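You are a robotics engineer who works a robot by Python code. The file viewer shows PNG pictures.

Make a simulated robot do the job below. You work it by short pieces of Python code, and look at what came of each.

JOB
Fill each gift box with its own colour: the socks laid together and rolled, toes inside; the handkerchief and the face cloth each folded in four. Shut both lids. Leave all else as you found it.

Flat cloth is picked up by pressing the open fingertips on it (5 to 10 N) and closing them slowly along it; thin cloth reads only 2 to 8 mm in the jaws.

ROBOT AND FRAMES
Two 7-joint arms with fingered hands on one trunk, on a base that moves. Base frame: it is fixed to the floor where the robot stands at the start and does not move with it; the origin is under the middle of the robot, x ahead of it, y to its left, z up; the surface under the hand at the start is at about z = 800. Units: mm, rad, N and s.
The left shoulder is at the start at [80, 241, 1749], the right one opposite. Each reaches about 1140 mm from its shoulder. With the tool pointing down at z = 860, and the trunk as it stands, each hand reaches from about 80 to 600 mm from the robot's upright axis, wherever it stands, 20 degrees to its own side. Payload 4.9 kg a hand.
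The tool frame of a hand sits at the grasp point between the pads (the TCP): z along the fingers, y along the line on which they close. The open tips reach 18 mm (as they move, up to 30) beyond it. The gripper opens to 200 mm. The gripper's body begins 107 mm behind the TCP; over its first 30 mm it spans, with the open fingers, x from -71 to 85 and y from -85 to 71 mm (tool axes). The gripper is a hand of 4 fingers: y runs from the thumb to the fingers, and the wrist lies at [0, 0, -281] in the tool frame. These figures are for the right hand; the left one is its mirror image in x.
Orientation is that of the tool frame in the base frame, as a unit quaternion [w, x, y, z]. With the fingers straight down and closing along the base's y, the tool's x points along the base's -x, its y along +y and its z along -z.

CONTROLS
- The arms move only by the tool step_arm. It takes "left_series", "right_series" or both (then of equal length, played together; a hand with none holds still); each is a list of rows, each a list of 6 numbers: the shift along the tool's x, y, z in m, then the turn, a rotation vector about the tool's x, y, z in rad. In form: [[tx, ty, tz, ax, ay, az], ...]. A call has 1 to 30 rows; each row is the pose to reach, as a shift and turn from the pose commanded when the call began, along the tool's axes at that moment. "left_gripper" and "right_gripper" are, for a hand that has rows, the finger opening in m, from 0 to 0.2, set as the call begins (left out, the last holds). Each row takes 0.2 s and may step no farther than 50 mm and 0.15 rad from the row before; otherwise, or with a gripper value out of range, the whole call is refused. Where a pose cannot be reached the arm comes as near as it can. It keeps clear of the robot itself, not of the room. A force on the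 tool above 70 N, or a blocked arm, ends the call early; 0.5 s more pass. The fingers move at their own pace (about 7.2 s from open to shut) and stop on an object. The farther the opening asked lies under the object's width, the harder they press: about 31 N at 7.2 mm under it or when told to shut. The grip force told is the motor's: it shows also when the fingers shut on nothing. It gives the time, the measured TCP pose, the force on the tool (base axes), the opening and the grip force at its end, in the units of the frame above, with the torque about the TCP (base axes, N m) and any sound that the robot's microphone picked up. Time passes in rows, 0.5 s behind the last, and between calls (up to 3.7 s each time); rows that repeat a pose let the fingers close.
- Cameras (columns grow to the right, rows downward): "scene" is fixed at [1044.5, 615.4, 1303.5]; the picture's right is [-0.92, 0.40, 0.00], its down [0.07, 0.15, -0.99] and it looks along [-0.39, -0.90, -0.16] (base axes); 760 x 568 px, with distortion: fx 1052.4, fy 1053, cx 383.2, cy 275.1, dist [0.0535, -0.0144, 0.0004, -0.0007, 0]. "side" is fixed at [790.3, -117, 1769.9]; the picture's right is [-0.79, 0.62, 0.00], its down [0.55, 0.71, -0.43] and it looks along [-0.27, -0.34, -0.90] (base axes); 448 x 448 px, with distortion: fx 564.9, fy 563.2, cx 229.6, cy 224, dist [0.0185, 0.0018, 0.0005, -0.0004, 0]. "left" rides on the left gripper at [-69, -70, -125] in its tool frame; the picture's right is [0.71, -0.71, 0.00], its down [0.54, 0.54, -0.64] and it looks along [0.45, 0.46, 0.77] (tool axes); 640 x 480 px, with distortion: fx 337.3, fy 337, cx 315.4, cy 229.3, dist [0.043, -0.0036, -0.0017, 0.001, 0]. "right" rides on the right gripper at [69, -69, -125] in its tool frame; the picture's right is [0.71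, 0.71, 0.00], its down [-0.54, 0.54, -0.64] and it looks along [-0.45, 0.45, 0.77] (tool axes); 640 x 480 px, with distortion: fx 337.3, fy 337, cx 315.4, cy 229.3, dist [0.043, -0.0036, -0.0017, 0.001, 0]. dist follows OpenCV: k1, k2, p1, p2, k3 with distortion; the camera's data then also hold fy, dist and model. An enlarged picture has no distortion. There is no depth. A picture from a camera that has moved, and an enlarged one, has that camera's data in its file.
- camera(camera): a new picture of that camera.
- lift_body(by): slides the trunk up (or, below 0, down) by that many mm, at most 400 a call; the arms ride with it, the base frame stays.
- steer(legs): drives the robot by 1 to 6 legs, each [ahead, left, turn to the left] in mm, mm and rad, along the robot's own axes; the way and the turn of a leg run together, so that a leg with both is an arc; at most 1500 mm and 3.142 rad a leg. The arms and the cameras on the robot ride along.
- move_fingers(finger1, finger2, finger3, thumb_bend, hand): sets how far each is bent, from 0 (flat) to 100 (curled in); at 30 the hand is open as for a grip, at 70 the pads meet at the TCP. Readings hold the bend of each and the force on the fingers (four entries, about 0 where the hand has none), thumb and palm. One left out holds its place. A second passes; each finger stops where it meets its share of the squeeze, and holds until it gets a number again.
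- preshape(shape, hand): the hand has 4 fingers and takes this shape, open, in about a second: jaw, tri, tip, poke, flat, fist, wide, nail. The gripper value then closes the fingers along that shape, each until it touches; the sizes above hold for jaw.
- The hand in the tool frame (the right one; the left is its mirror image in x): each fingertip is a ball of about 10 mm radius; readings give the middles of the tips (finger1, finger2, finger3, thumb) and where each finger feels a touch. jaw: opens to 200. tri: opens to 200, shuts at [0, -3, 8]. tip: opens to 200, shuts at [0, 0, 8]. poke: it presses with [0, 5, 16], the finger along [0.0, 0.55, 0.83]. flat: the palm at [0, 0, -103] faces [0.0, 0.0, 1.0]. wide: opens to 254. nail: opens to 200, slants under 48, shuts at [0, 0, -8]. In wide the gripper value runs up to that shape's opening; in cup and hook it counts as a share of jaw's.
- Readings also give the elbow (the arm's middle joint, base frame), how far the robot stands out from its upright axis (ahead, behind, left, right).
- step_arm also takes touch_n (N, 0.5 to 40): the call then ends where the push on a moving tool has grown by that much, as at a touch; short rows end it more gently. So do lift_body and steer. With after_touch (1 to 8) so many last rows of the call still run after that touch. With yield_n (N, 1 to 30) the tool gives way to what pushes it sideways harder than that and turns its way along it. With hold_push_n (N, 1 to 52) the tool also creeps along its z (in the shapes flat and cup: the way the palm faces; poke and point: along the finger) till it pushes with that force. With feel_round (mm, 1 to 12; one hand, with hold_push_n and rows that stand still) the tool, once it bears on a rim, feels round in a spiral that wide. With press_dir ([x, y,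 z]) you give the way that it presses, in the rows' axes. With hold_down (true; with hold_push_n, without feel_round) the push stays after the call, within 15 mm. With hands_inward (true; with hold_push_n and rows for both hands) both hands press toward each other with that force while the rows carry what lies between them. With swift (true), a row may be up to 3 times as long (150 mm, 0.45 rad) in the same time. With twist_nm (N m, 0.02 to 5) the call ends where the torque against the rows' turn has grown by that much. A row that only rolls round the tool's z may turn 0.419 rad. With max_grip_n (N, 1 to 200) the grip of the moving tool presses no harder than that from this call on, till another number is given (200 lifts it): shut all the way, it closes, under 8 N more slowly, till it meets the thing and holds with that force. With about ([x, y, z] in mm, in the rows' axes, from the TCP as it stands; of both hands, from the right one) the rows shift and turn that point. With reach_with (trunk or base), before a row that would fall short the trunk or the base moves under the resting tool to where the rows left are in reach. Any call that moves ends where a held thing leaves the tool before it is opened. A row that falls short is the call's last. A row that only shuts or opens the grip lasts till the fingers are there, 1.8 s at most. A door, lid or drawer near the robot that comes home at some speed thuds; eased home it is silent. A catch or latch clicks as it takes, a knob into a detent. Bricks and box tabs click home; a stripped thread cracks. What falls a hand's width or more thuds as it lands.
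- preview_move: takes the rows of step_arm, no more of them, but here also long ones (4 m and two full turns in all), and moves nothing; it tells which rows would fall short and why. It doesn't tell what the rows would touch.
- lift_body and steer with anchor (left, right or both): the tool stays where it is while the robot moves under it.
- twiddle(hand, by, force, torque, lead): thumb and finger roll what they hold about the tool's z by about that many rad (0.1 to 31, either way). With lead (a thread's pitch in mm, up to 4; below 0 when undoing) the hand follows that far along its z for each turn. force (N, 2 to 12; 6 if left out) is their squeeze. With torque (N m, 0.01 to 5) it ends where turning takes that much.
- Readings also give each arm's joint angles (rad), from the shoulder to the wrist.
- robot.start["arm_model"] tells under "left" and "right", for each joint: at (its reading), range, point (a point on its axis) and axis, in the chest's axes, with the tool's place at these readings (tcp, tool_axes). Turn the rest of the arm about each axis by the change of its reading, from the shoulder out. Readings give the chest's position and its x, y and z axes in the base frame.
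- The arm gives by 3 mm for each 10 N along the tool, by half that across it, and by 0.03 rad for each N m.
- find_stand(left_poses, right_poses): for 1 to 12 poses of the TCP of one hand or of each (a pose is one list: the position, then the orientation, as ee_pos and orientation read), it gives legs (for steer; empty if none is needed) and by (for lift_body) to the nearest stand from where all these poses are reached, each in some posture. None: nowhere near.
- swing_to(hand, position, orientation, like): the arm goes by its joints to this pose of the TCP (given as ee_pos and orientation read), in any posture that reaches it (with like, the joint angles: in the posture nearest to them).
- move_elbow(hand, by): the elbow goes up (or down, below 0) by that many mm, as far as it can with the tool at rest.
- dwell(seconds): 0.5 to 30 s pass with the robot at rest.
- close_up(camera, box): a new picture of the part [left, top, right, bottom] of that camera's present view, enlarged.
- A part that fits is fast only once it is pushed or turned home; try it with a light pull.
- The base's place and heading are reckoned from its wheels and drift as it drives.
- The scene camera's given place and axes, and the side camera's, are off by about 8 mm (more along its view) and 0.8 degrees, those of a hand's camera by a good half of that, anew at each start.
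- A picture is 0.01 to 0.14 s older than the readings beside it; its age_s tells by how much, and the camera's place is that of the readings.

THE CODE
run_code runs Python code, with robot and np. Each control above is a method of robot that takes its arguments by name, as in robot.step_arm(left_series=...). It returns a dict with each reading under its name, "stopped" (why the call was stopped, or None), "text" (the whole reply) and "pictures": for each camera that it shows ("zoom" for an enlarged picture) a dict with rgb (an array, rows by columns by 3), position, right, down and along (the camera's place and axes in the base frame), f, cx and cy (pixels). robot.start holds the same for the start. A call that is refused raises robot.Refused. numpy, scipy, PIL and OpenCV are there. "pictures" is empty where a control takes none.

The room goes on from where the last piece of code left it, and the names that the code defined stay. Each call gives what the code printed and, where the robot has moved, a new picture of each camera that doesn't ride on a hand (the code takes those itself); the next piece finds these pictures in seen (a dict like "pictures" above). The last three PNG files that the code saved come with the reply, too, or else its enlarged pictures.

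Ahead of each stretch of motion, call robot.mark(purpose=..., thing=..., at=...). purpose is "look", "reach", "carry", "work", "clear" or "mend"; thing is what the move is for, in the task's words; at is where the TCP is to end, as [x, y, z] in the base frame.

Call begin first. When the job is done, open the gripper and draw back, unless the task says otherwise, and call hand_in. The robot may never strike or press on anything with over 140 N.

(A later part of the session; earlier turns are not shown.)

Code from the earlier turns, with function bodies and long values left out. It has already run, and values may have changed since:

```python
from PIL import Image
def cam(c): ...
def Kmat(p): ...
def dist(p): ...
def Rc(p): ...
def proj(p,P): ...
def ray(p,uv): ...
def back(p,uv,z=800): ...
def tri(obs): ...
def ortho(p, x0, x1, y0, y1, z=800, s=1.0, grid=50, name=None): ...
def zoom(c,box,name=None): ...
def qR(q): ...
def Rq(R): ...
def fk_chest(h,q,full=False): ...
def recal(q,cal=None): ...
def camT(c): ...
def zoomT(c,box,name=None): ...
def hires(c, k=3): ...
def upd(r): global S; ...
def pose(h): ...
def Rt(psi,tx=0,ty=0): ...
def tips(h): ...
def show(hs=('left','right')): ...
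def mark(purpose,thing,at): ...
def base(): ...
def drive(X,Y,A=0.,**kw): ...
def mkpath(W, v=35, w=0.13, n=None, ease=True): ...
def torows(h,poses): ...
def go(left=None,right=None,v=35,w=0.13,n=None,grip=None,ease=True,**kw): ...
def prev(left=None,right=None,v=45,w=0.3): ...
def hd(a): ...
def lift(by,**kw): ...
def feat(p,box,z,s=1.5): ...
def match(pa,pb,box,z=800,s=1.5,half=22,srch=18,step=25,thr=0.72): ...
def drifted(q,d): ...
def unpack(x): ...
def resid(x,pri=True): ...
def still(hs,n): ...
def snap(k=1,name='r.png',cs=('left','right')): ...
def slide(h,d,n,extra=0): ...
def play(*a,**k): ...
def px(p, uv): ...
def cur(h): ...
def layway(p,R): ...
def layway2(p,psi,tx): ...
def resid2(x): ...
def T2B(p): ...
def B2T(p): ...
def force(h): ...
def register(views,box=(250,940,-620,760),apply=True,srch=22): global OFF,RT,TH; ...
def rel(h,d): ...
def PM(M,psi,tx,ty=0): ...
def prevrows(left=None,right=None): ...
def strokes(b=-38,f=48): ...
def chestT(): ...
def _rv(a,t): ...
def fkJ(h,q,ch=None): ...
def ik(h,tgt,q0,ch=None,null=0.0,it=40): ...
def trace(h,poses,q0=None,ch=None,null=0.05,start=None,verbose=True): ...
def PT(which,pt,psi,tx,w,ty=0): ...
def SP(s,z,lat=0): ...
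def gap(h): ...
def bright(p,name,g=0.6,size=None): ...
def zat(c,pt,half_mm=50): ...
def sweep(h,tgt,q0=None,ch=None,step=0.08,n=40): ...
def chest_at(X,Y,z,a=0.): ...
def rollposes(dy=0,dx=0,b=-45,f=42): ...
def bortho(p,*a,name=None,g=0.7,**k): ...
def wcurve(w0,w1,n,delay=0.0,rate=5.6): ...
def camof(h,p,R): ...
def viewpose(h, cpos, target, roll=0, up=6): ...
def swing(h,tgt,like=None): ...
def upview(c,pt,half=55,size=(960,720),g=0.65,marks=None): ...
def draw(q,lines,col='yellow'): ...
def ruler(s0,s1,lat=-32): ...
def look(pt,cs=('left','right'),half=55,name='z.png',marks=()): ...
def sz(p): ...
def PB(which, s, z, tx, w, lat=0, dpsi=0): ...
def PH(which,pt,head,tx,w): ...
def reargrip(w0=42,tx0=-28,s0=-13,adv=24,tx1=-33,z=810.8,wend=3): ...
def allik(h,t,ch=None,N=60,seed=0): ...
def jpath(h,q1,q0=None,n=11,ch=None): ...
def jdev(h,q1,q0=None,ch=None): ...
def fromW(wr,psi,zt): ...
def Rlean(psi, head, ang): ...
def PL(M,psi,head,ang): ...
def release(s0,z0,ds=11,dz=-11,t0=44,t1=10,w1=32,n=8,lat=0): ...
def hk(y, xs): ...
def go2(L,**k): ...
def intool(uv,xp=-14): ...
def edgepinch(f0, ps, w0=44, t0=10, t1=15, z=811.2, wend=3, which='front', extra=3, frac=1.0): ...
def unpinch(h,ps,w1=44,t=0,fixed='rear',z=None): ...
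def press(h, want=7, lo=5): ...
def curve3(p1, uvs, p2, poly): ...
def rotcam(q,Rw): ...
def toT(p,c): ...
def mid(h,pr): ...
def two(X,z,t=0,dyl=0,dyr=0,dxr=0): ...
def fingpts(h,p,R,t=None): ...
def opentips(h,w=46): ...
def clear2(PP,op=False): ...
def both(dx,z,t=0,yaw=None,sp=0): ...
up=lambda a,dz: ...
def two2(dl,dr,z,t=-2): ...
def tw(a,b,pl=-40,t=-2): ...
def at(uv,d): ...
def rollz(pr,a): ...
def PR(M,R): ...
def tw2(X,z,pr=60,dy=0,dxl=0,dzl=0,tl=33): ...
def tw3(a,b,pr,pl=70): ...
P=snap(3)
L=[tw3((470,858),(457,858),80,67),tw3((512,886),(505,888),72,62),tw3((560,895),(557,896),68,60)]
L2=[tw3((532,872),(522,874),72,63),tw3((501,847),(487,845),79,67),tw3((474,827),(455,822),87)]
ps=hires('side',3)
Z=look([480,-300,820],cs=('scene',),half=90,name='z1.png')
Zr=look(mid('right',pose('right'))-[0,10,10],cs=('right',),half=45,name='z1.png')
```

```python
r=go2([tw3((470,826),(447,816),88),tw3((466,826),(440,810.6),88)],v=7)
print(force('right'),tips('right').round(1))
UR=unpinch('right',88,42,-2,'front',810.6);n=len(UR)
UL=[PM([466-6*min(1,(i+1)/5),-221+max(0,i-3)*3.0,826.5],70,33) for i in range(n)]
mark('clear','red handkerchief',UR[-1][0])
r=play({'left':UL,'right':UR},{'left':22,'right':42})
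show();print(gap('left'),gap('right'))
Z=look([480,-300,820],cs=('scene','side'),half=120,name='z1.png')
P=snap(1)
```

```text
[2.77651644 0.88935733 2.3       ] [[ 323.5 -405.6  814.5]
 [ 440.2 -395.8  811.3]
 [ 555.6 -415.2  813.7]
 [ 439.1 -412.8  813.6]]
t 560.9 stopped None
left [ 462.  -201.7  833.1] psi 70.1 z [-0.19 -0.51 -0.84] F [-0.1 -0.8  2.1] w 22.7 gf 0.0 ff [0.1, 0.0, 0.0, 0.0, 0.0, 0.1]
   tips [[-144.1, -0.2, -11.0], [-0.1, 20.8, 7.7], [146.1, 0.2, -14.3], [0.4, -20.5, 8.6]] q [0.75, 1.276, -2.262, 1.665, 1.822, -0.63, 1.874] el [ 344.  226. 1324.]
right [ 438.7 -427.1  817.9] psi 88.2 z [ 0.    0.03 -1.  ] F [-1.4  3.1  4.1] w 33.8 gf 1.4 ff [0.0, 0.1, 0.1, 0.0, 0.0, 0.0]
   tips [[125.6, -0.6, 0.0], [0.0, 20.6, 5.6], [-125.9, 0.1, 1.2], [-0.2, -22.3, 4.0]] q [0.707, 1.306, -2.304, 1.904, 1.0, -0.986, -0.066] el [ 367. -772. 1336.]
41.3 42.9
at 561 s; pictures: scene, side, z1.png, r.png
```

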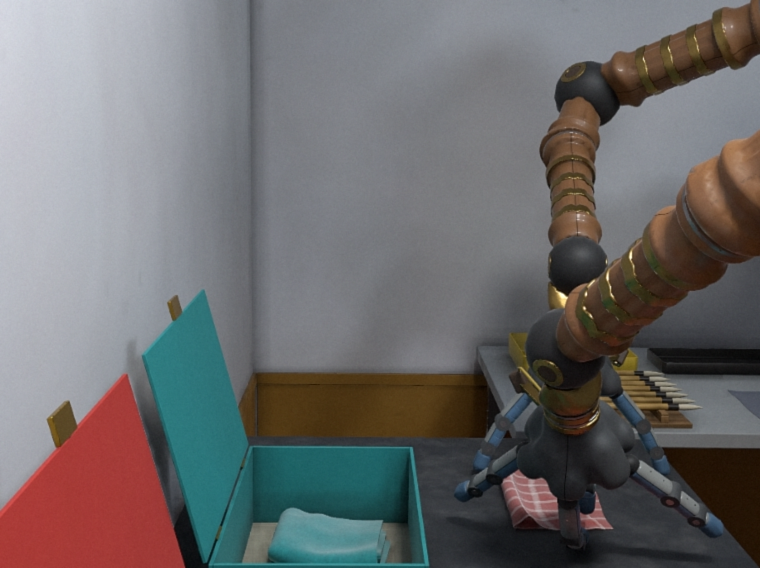

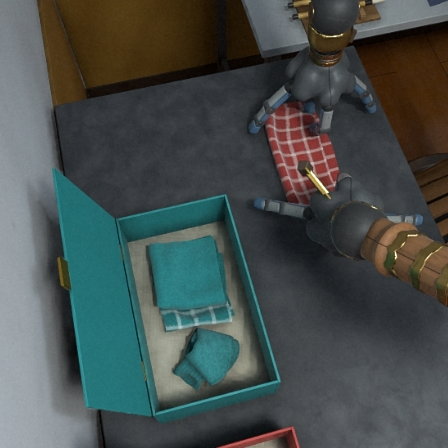

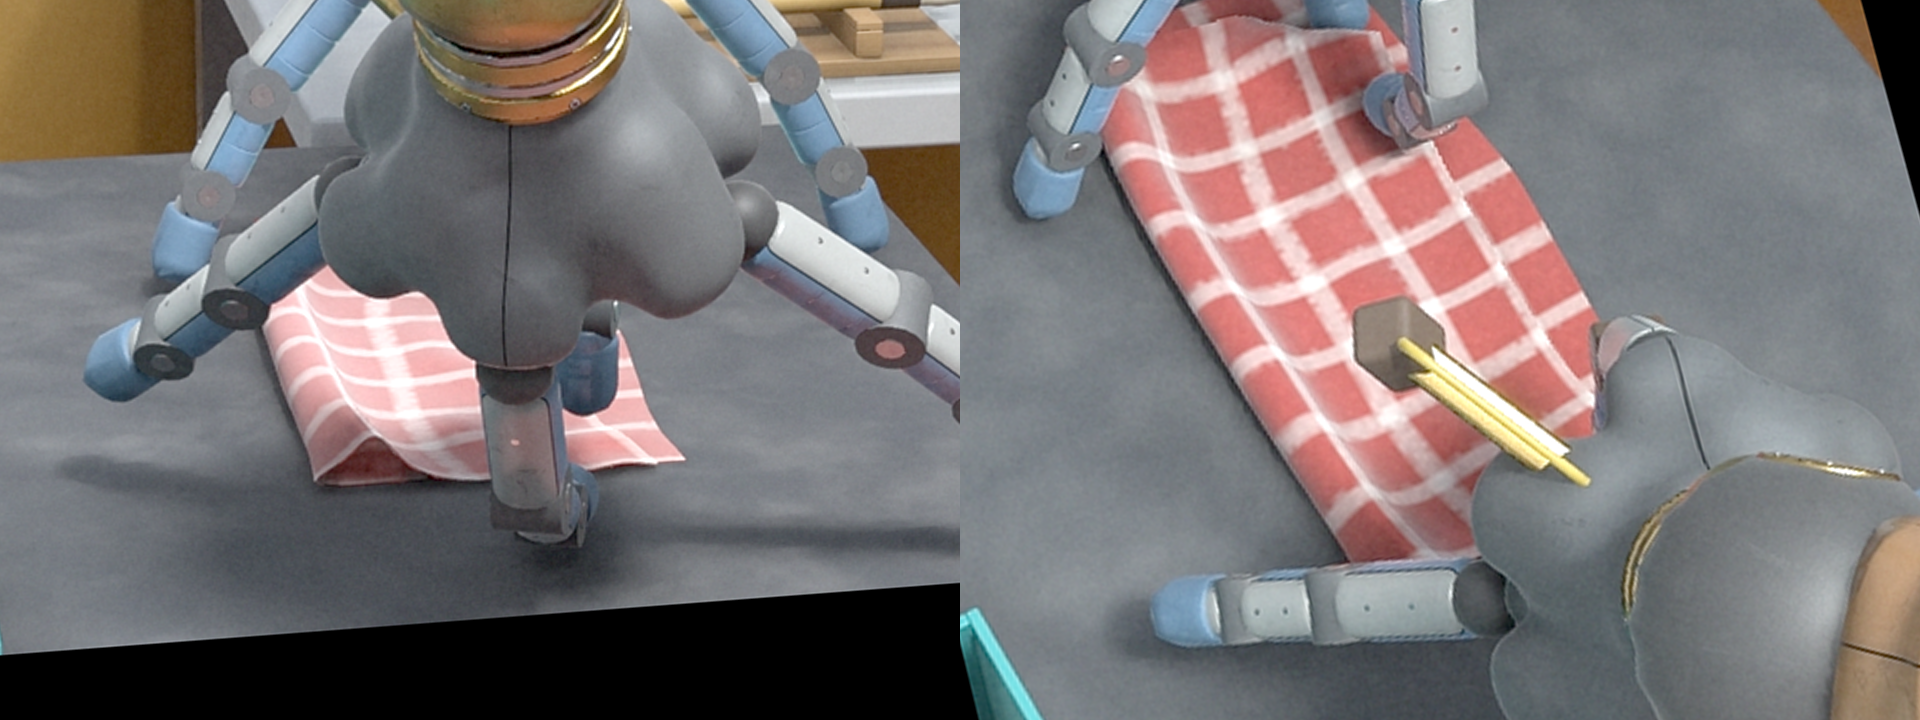

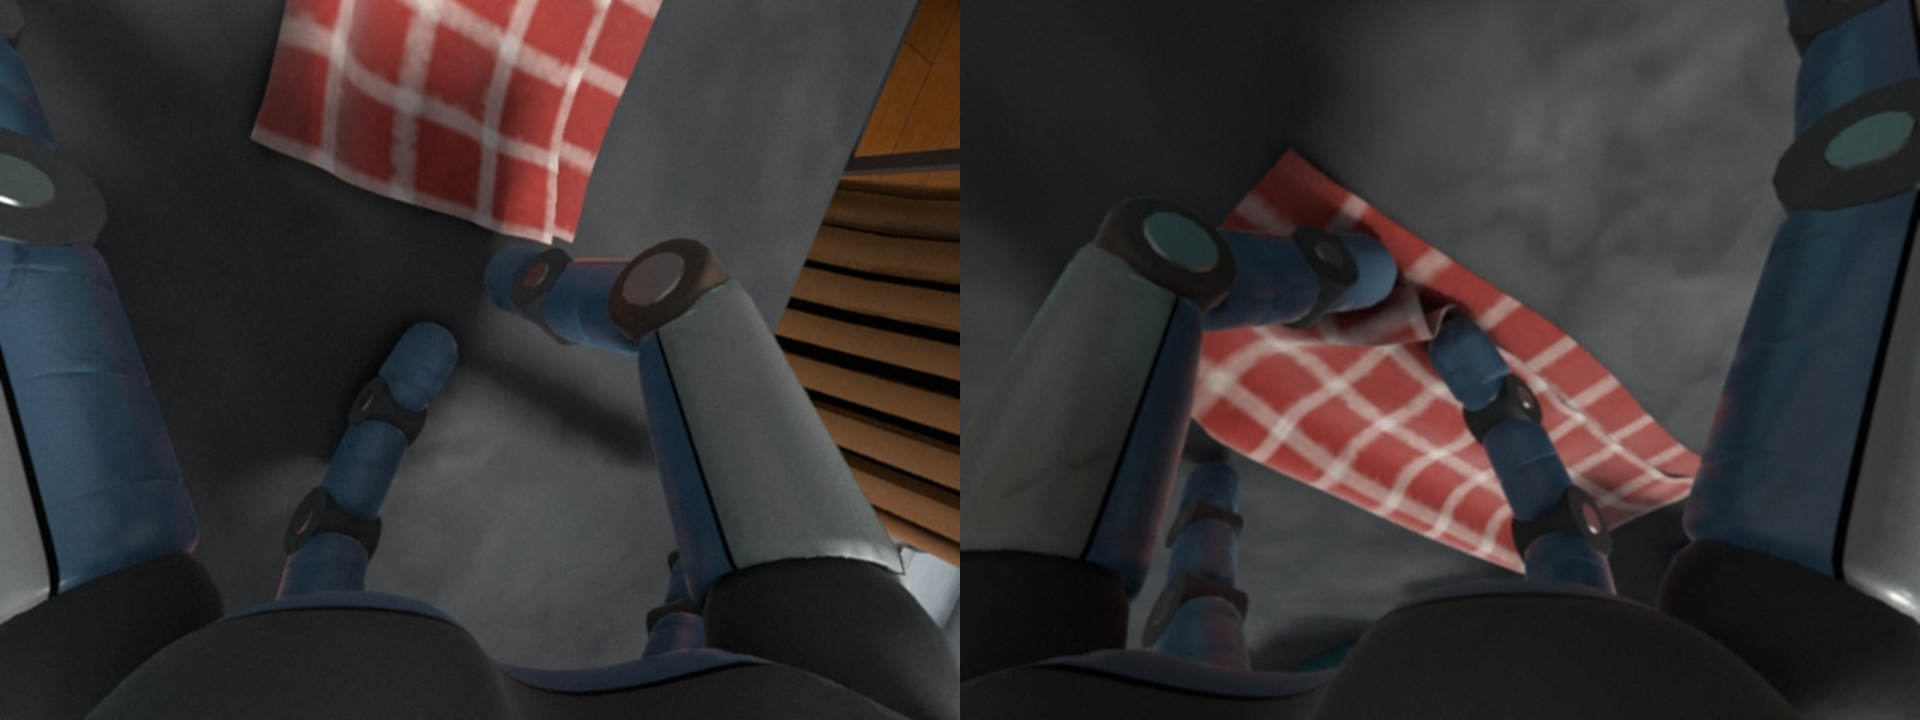

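```python
p,R=pose('right')
WR=[(p+[0,0,14],Rt(88,-2)),PM([438,-470,868],88,0)]
WL=[PM([462,-195,845],68,30),PM([470,-205,885],50,15)]
r=go(WL,WR,v=22)
P=snap(3)
a=bortho(P['right'],380,580,-530,-230,z=803,s=4,grid=20,name='o2.png')
ps=hires('side',3);a=bortho(ps,380,580,-530,-230,z=803,s=4,grid=20,name='o1.png')
```

```text
at 563 s; pictures: scene, side, r.png, o2.png, o1.png
```

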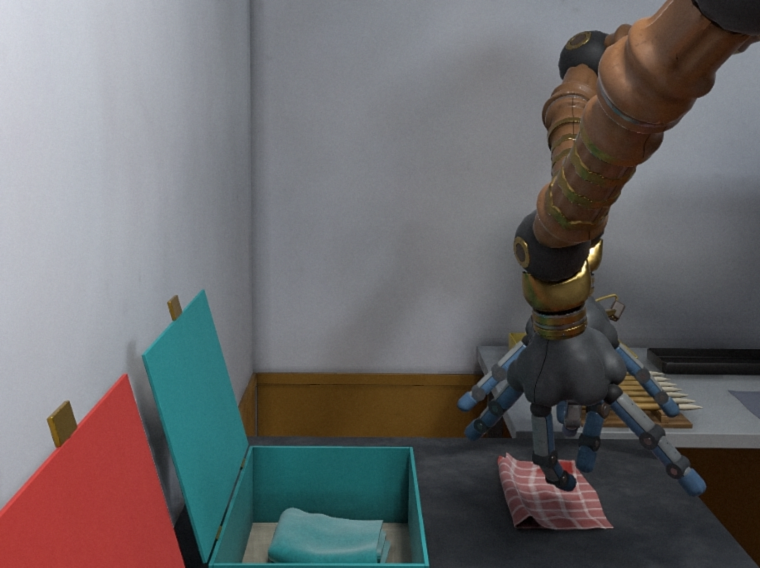

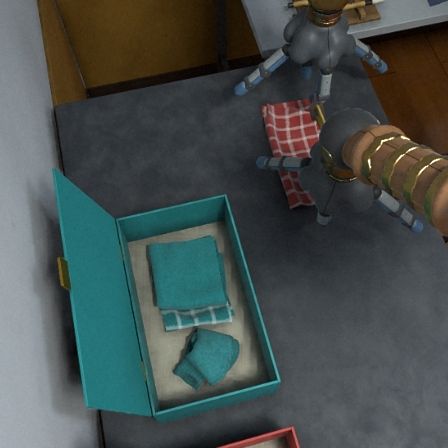

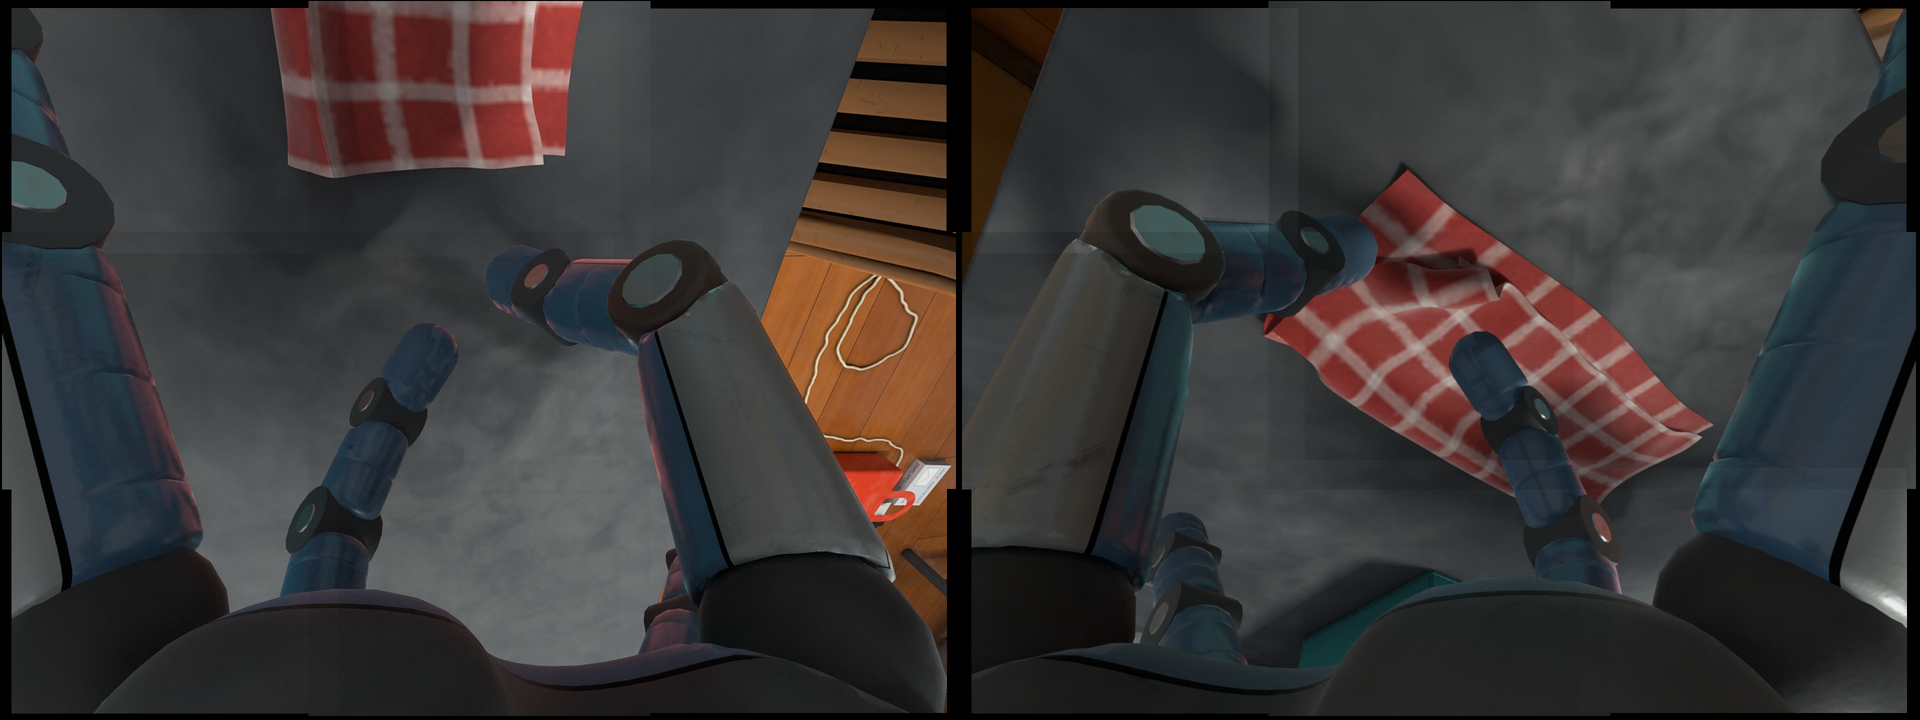

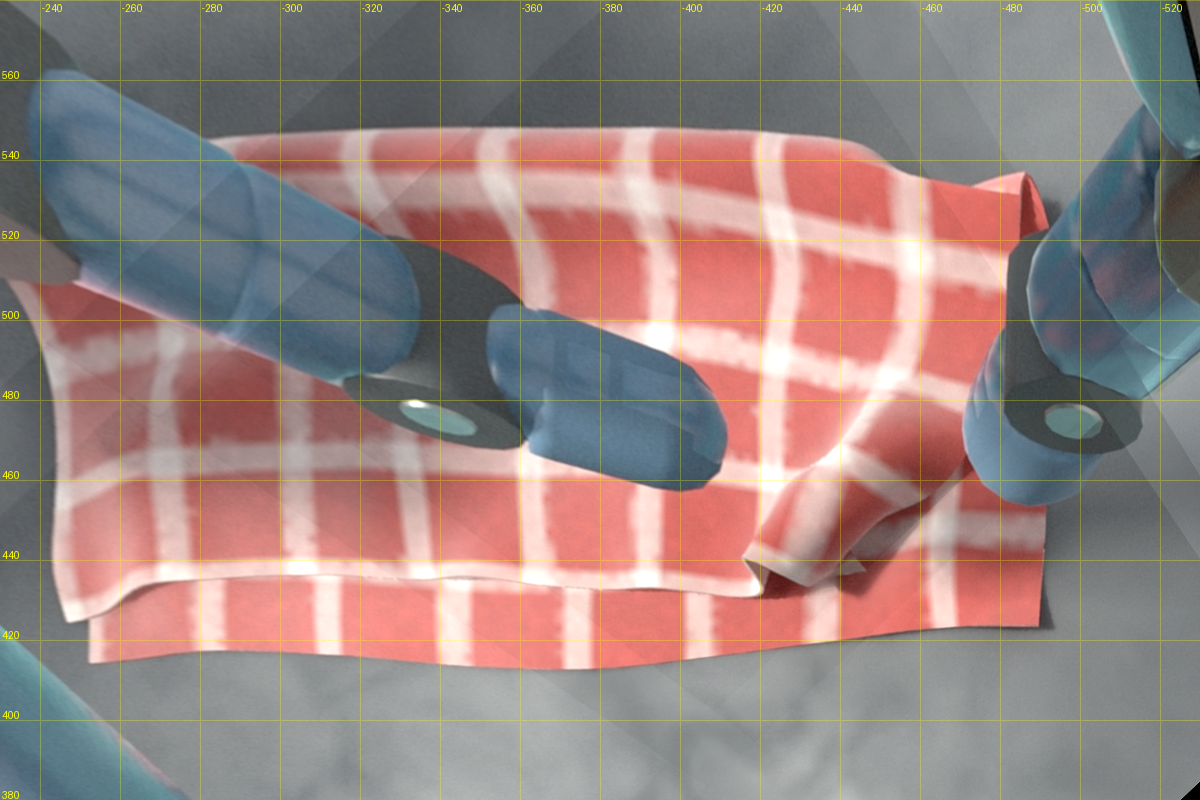

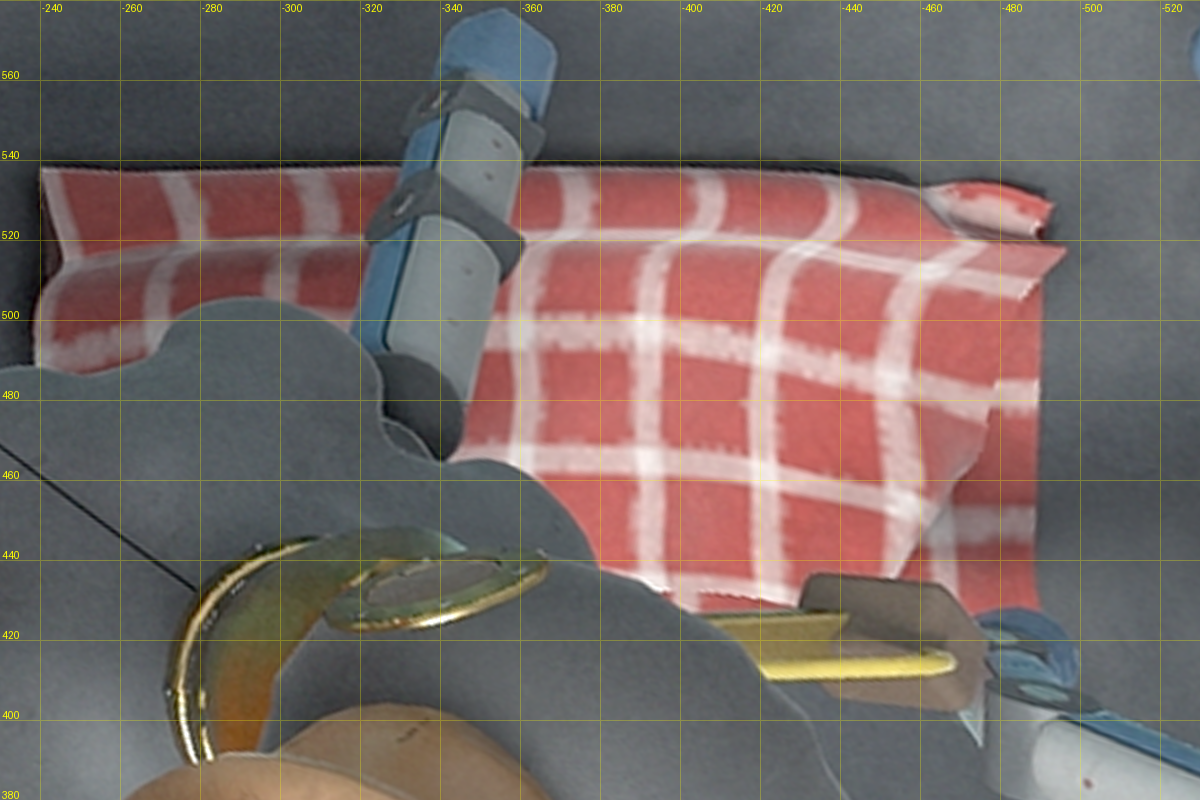

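```python
Z=look([440,-445,810],cs=('right','scene'),half=38,name='z1.png')
```

```text
at 563 s; pictures: z1.png
```

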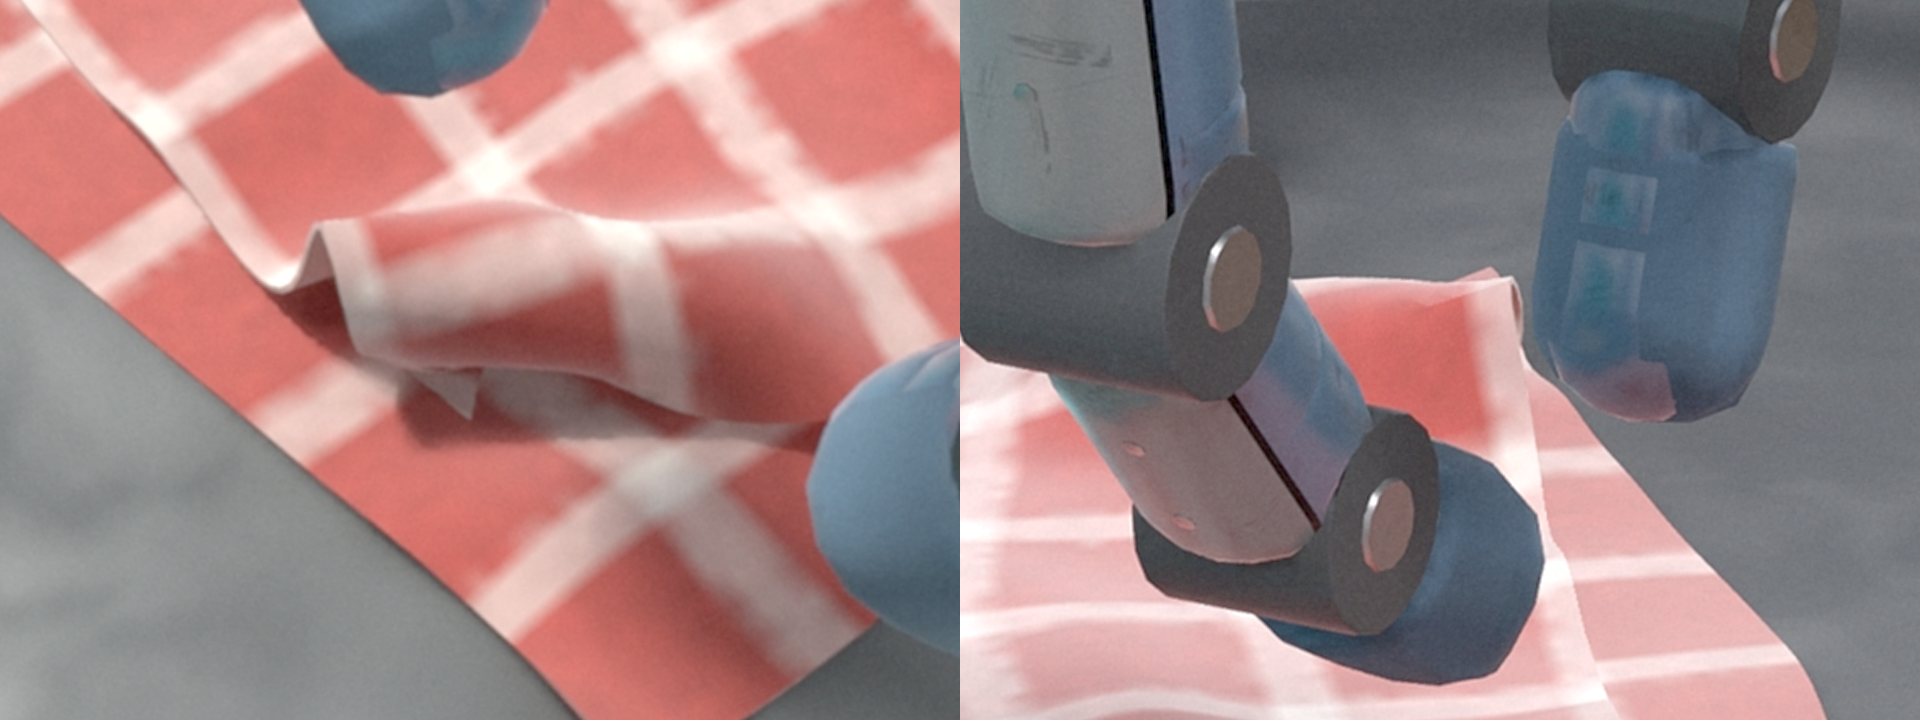

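```python
import inspect
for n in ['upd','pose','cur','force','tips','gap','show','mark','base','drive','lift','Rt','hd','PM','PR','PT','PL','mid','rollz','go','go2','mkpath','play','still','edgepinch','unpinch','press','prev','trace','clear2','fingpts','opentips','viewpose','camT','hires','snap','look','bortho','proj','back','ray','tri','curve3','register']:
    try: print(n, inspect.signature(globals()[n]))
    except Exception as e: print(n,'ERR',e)
show()
V=look((470,-400,805),('side','scene'),170,'a')
```

```text
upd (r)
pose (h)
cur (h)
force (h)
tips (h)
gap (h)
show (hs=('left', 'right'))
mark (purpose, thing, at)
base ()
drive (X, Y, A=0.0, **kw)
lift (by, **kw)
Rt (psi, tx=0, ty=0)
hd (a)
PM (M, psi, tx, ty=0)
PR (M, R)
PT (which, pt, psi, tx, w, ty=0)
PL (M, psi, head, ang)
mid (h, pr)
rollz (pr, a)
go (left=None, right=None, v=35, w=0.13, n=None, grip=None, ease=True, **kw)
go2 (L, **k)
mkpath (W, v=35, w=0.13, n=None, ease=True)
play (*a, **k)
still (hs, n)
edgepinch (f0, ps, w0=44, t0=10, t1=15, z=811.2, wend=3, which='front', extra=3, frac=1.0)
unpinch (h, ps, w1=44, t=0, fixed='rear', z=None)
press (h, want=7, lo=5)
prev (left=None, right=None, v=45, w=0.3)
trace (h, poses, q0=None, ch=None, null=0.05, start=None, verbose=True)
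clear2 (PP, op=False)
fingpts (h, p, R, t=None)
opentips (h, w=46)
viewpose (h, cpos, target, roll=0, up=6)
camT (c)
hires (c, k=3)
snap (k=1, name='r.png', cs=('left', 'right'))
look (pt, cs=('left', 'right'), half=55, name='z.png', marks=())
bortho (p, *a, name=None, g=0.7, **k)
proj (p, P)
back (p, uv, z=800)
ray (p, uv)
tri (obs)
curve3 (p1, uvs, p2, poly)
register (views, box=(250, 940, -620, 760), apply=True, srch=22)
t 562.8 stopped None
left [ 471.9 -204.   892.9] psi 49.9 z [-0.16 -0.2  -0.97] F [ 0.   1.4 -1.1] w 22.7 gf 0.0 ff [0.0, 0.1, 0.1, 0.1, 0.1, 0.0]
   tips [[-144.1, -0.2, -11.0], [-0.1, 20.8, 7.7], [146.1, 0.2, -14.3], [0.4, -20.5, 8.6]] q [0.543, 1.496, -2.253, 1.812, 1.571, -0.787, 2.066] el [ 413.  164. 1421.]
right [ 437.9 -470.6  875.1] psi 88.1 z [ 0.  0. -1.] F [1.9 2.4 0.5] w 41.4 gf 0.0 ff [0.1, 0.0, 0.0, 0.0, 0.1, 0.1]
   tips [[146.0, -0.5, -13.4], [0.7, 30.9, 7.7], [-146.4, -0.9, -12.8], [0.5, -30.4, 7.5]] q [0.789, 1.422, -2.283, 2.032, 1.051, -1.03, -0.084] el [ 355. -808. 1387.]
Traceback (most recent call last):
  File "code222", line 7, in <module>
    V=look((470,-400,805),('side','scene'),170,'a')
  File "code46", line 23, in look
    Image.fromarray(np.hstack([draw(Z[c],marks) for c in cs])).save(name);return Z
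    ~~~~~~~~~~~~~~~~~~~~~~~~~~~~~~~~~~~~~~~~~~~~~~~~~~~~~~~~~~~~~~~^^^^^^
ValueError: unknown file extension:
at 563 s; pictures: 2019_zoom.png, 2021_zoom.png
```

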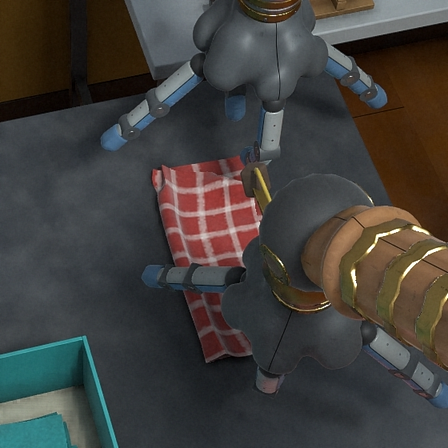

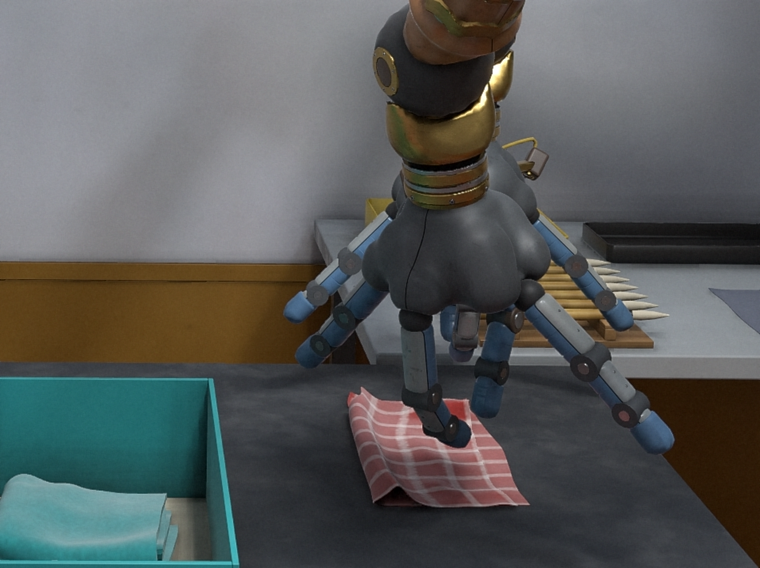

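```python
V=look((470,-420,805),('left','right'),110,'a.png')
V2=look((470,-400,805),('side','scene'),150,'b.png')
```

```text
at 563 s; pictures: a.png, b.png
```

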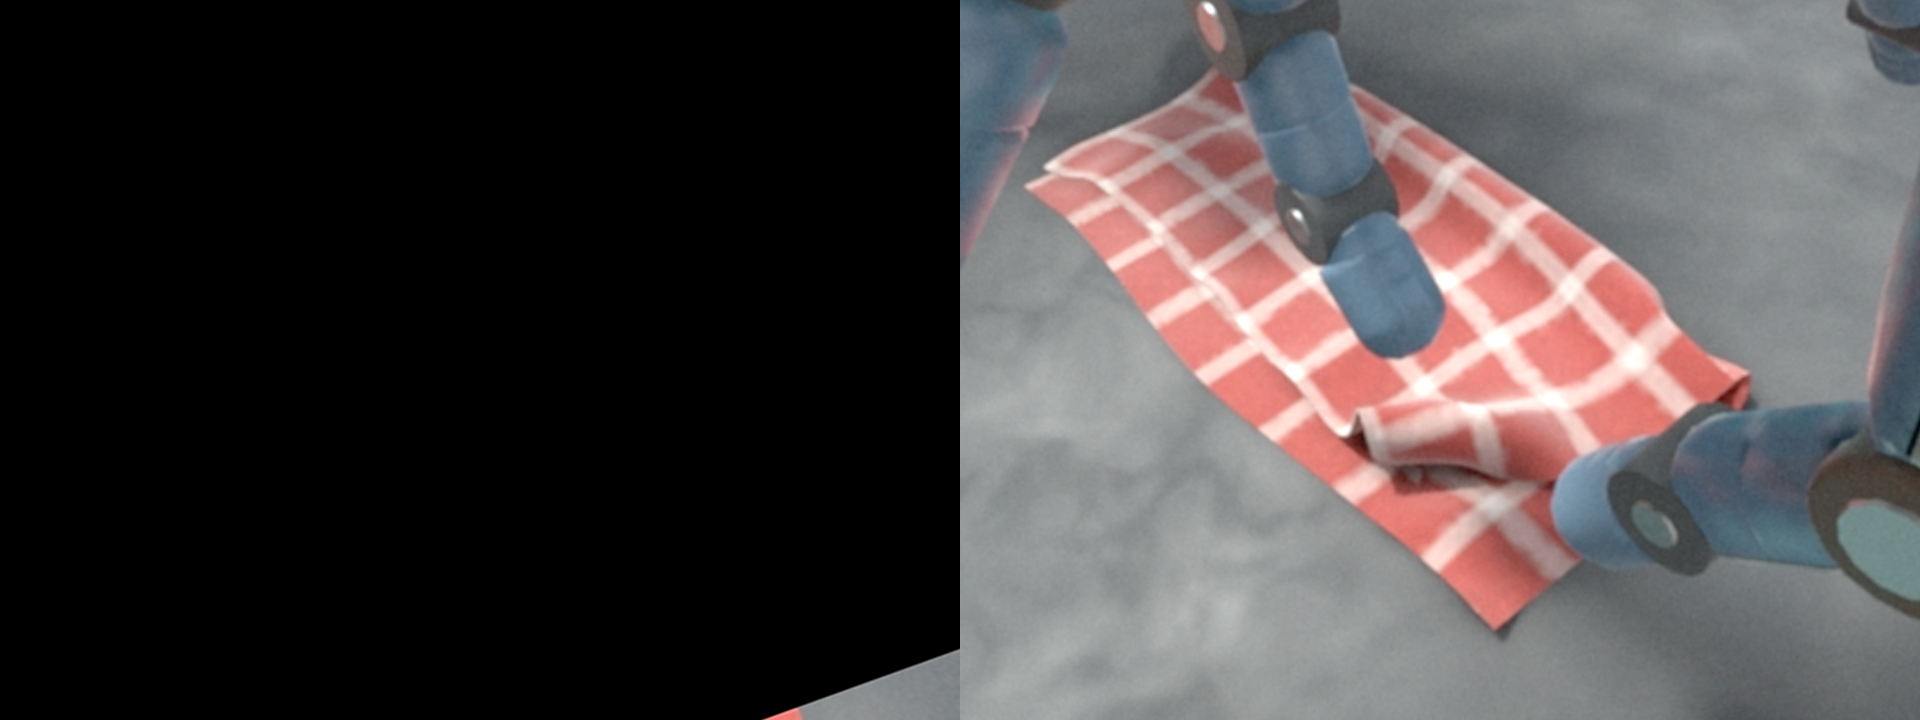

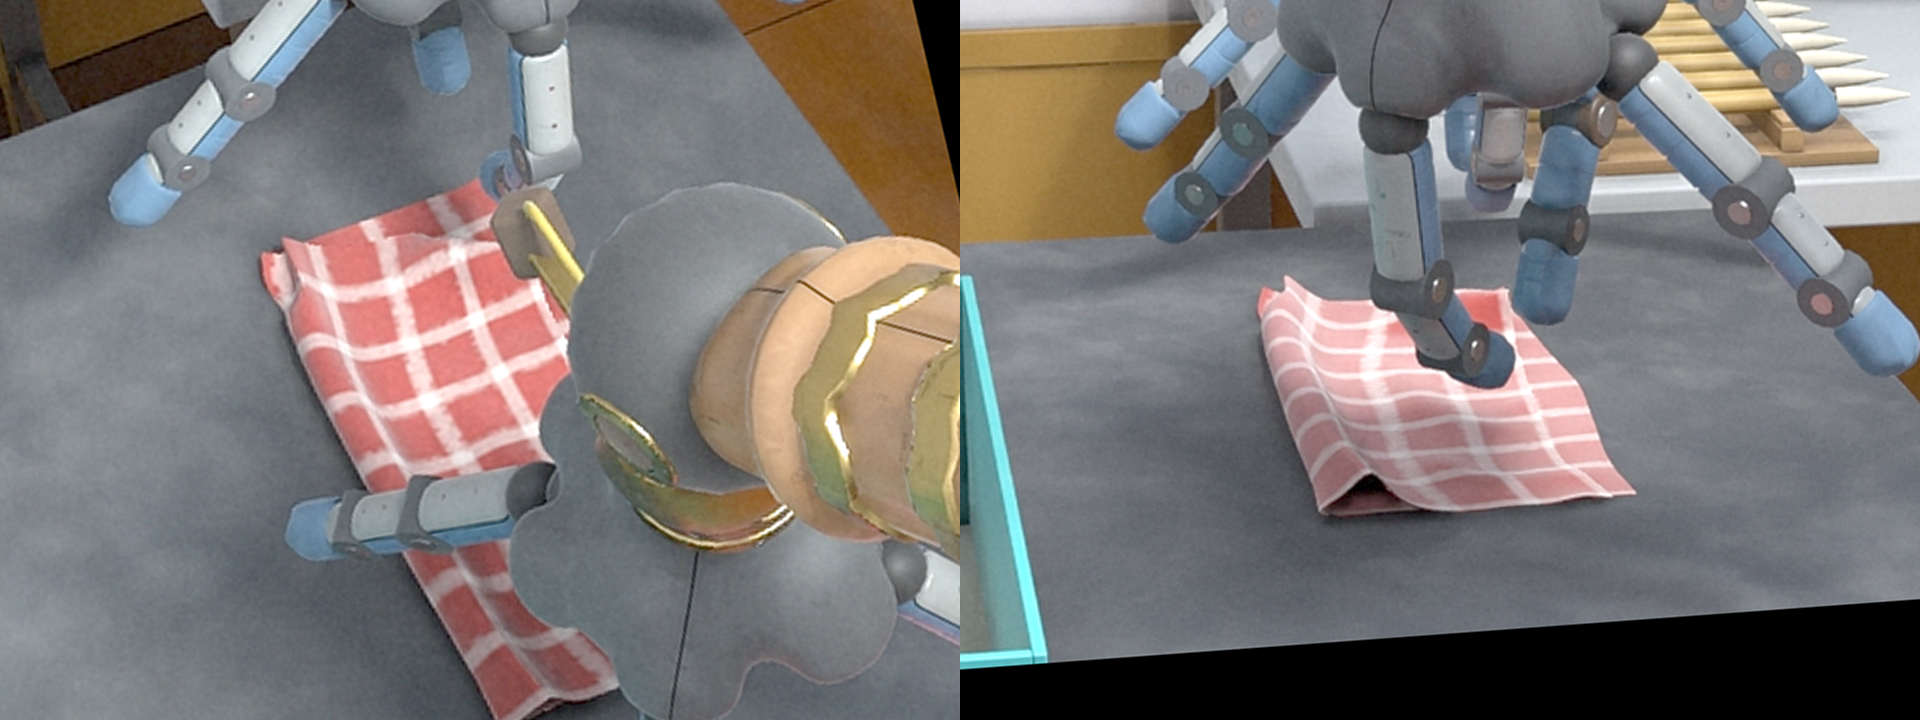

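```python
L=[PM((474,-235,890),10,8),PM((479,-310,880),-50,2),PM((480,-367,845),-88,0)]
Rr=[PM((420,-530,915),88,0),PM((400,-580,950),80,0),PM((390,-600,965),75,0)]
r=prev(L,Rr)
PP=mkpath({'left':L,'right':Rr},40,0.14)
print(len(PP['left']),clear2(PP,op=True))
trace('left',PP['left'][::3]+[PM((480,-367,809),-88,0),PM((480,-367,1030),-88,0)])
print(base())
```

```text
every row is in reach
left fingertips at the last pose, as now bent (base frame): [[162.0, -474.0, 865.0], [288.0, -546.0, 846.0], [431.0, -580.0, 867.0], [303.0, -507.0, 846.0]]
right fingertips at the last pose, as now bent (base frame): [[4.0, -613.0, 984.0], [138.0, -680.0, 964.0], [233.0, -794.0, 985.0], [100.0, -727.0, 964.0]]
19 [161, 159, 154, 143, 134, 126, 118, 113, 113, 117, 122, 129, 137, 146, 156, 160, 152, 148, 146]
0 [ 0.59  1.39 -2.15  1.8   1.48 -0.95  2.  ] mg 0.42 j3 e 0.000 el [ 400.  182. 1377.]
1 [ 0.52  1.36 -2.09  1.78  1.42 -1.09  1.68] mg 0.47 j3 e 0.000 el [ 412.  152. 1365.]
2 [ 0.45  1.34 -2.06  1.76  1.35 -1.17  1.36] mg 0.51 j3 e 0.000 el [ 423.  120. 1356.]
3 [ 0.37  1.31 -2.04  1.73  1.29 -1.2   1.02] mg 0.53 j3 e 0.000 el [ 431.   88. 1347.]
4 [ 0.3   1.3  -2.03  1.71  1.23 -1.21  0.68] mg 0.54 j3 e 0.000 el [ 437.   58. 1340.]
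5 [ 0.22  1.26 -2.02  1.64  1.21 -1.18  0.29] mg 0.55 j3 e 0.000 el [ 438.   24. 1326.]
6 [ 0.18  1.22 -2.01  1.58  1.18 -1.17  0.01] mg 0.56 j3 e 0.000 el [ 434.    6. 1310.]
7 [ 0.18  1.14 -1.99  1.51  1.13 -1.16 -0.03] mg 0.57 j3 e 0.000 el [ 420.    2. 1278.]
8 [ 0.26  1.39 -1.78  1.83  1.34 -1.42  0.07] mg 0.59 j6 e 0.000 el [ 454.   41. 1391.]
(np.float64(-59.817841457452126), np.float64(-281.8840723825168), np.float64(0.006069439505523799))
at 563 s; pictures: scene, side
```

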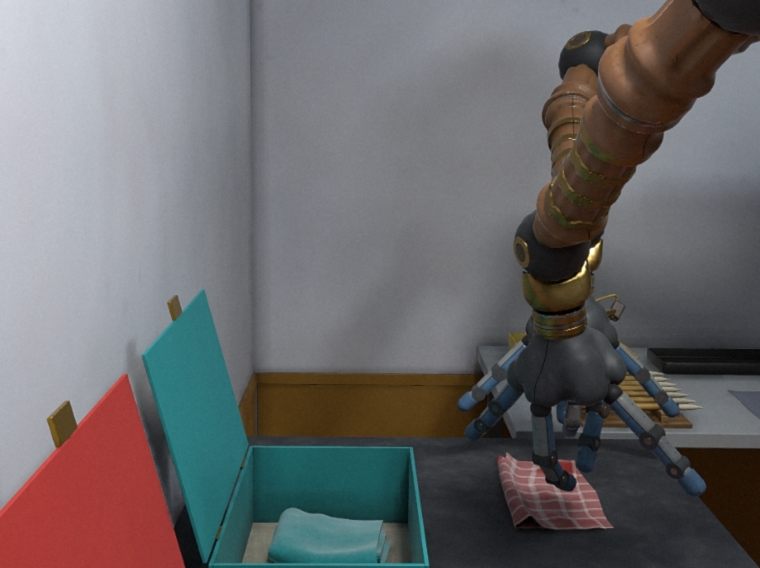

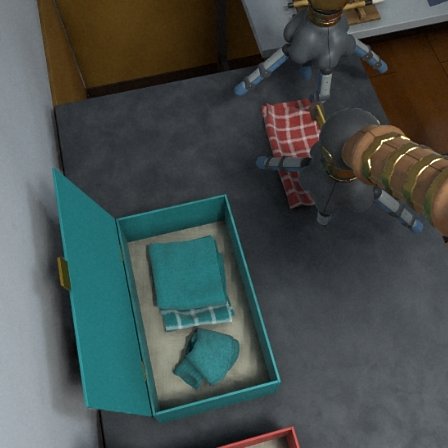

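```python
Rr=[PM((425,-520,910),88,0),PM((410,-560,940),86,0),PM((400,-580,955),85,0)]
PP=mkpath({'left':L,'right':Rr},40,0.145)
print(min(clear2(PP,op=True)))
mark('reach','red handkerchief',(480,-367,853))
r=play(PP,{'left':46})
show()
P=snap(3)
V=look((480,-368,805),('left','right'),150,'a.png',marks=[(480,-367,803),(480,-400,803),(480,-334,803)])
a=bortho(P['left'],380,580,-520,-220,z=803,s=3,grid=20,name='b.png')
```

```text
95
t 567.8 stopped None
left [ 481.3 -366.8  854.3] psi -87.8 z [-0. -0. -1.] F [ 0.4  1.8 -1.2] w 47.2 gf 0.0 ff [0.0, 0.0, 0.1, 0.0, 0.0, 0.1]
   tips [[-144.1, -0.2, -11.0], [-0.5, 32.9, 8.1], [146.1, 0.2, -14.3], [-0.1, -33.2, 7.0]] q [0.084, 1.415, -2.213, 1.6, 1.353, -0.939, 0.101] el [ 457.  -33. 1387.]
right [ 400.5 -580.2  961.6] psi 85.2 z [ 0.  0. -1.] F [ 2.2  0.3 -0.2] w 41.4 gf 0.1 ff [0.1, 0.1, 0.0, 0.0, 0.1, 0.0]
   tips [[146.0, -0.5, -13.4], [0.7, 30.9, 7.7], [-146.4, -0.9, -12.8], [0.5, -30.4, 7.5]] q [1.052, 1.644, -2.281, 2.255, 1.126, -0.986, -0.166] el [ 274. -893. 1487.]
Traceback (most recent call last):
  File "code225", line 9, in <module>
    V=look((480,-368,805),('left','right'),150,'a.png',marks=[(480,-367,803),(480,-400,803),(480,-334,803)])
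  File "code46", line 23, in look
    Image.fromarray(np.hstack([draw(Z[c],marks) for c in cs])).save(name);return Z
                               ~~~~^^^^^^^^^^^^
  File "code46", line 16, in draw
    u=proj(q,L_[0])[0];d.ellipse([u[0]-2,u[1]-2,u[0]+2,u[1]+2],fill=col);d.text(u+3,L_[1],fill=col)
      ~~~~^^^^^^^^^
  File "code2", line 15, in proj
    P=np.asarray(P,float).reshape(-1,3)
ValueError: cannot reshape array of size 1 into shape (3)
at 568 s; pictures: scene, side, r.png
```

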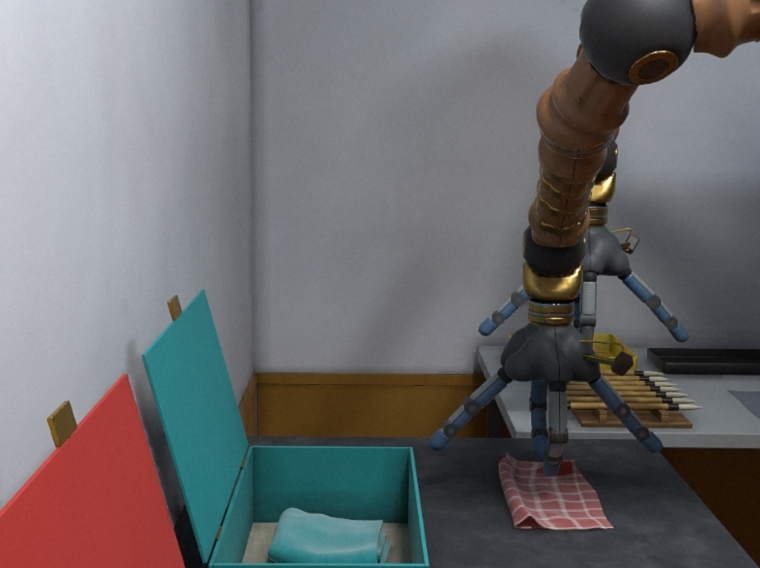

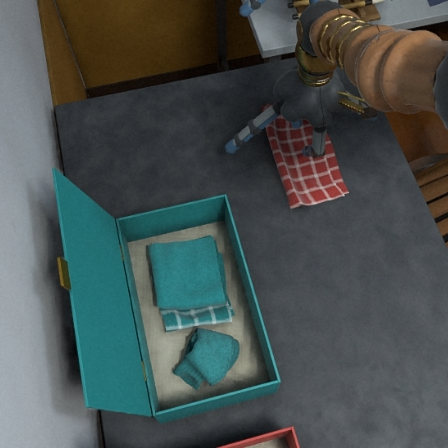

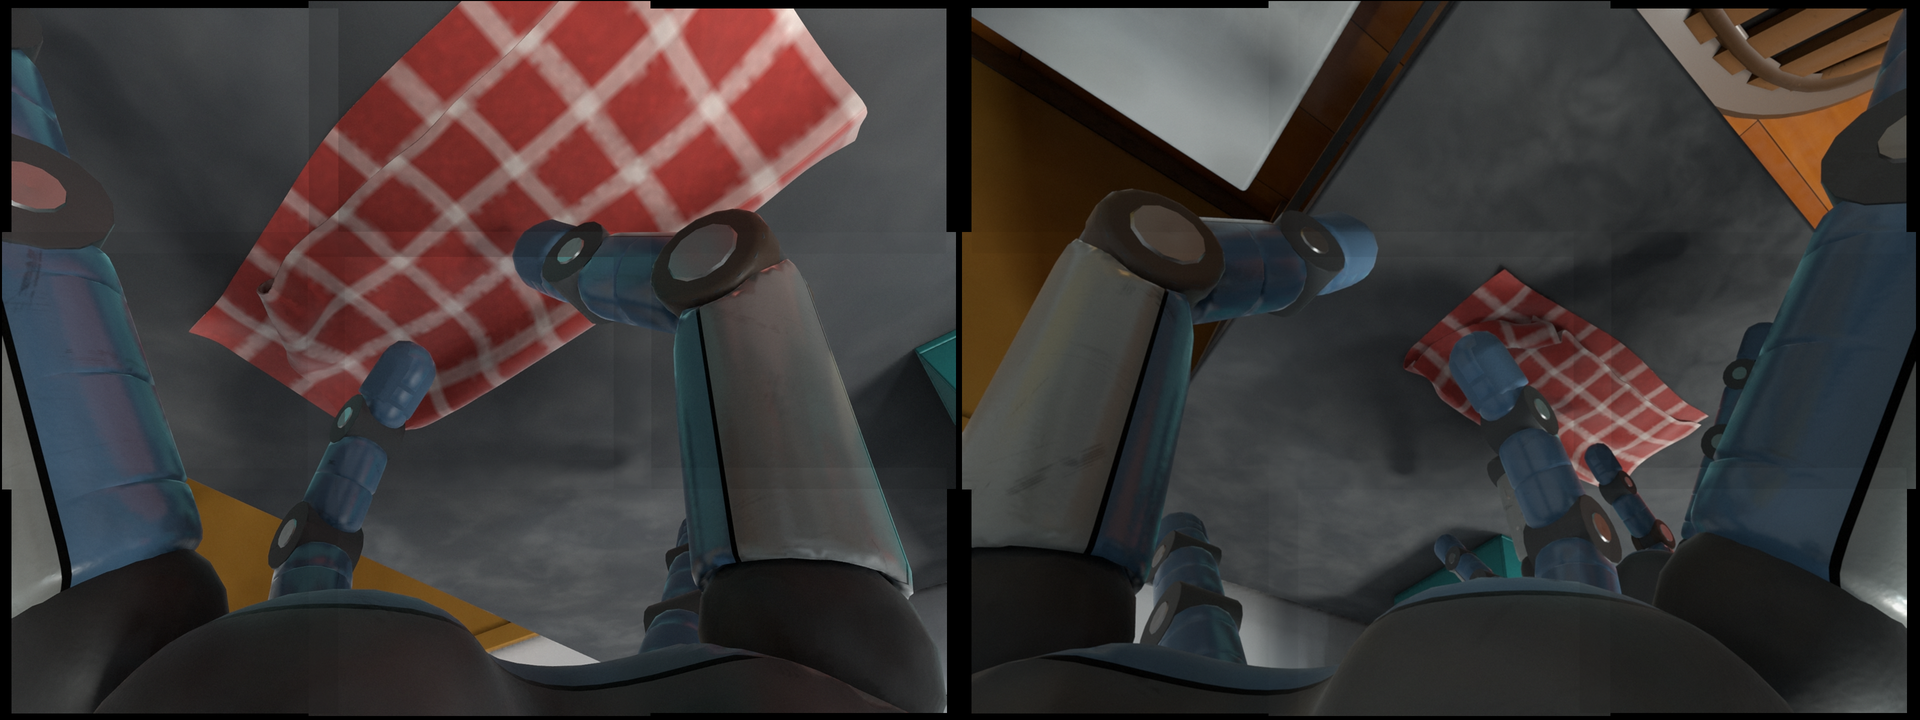

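```python
a=bortho(P['left'],380,580,-520,-220,z=803,s=3,grid=20,name='b.png')
ps=hires('side',3)
a=bortho(ps,380,580,-520,-220,z=803,s=3,grid=20,name='c.png')
a=bortho(P['right'],380,580,-520,-220,z=803,s=3,grid=20,name='d.png')
```

```text
at 568 s; pictures: b.png, c.png, d.png
```

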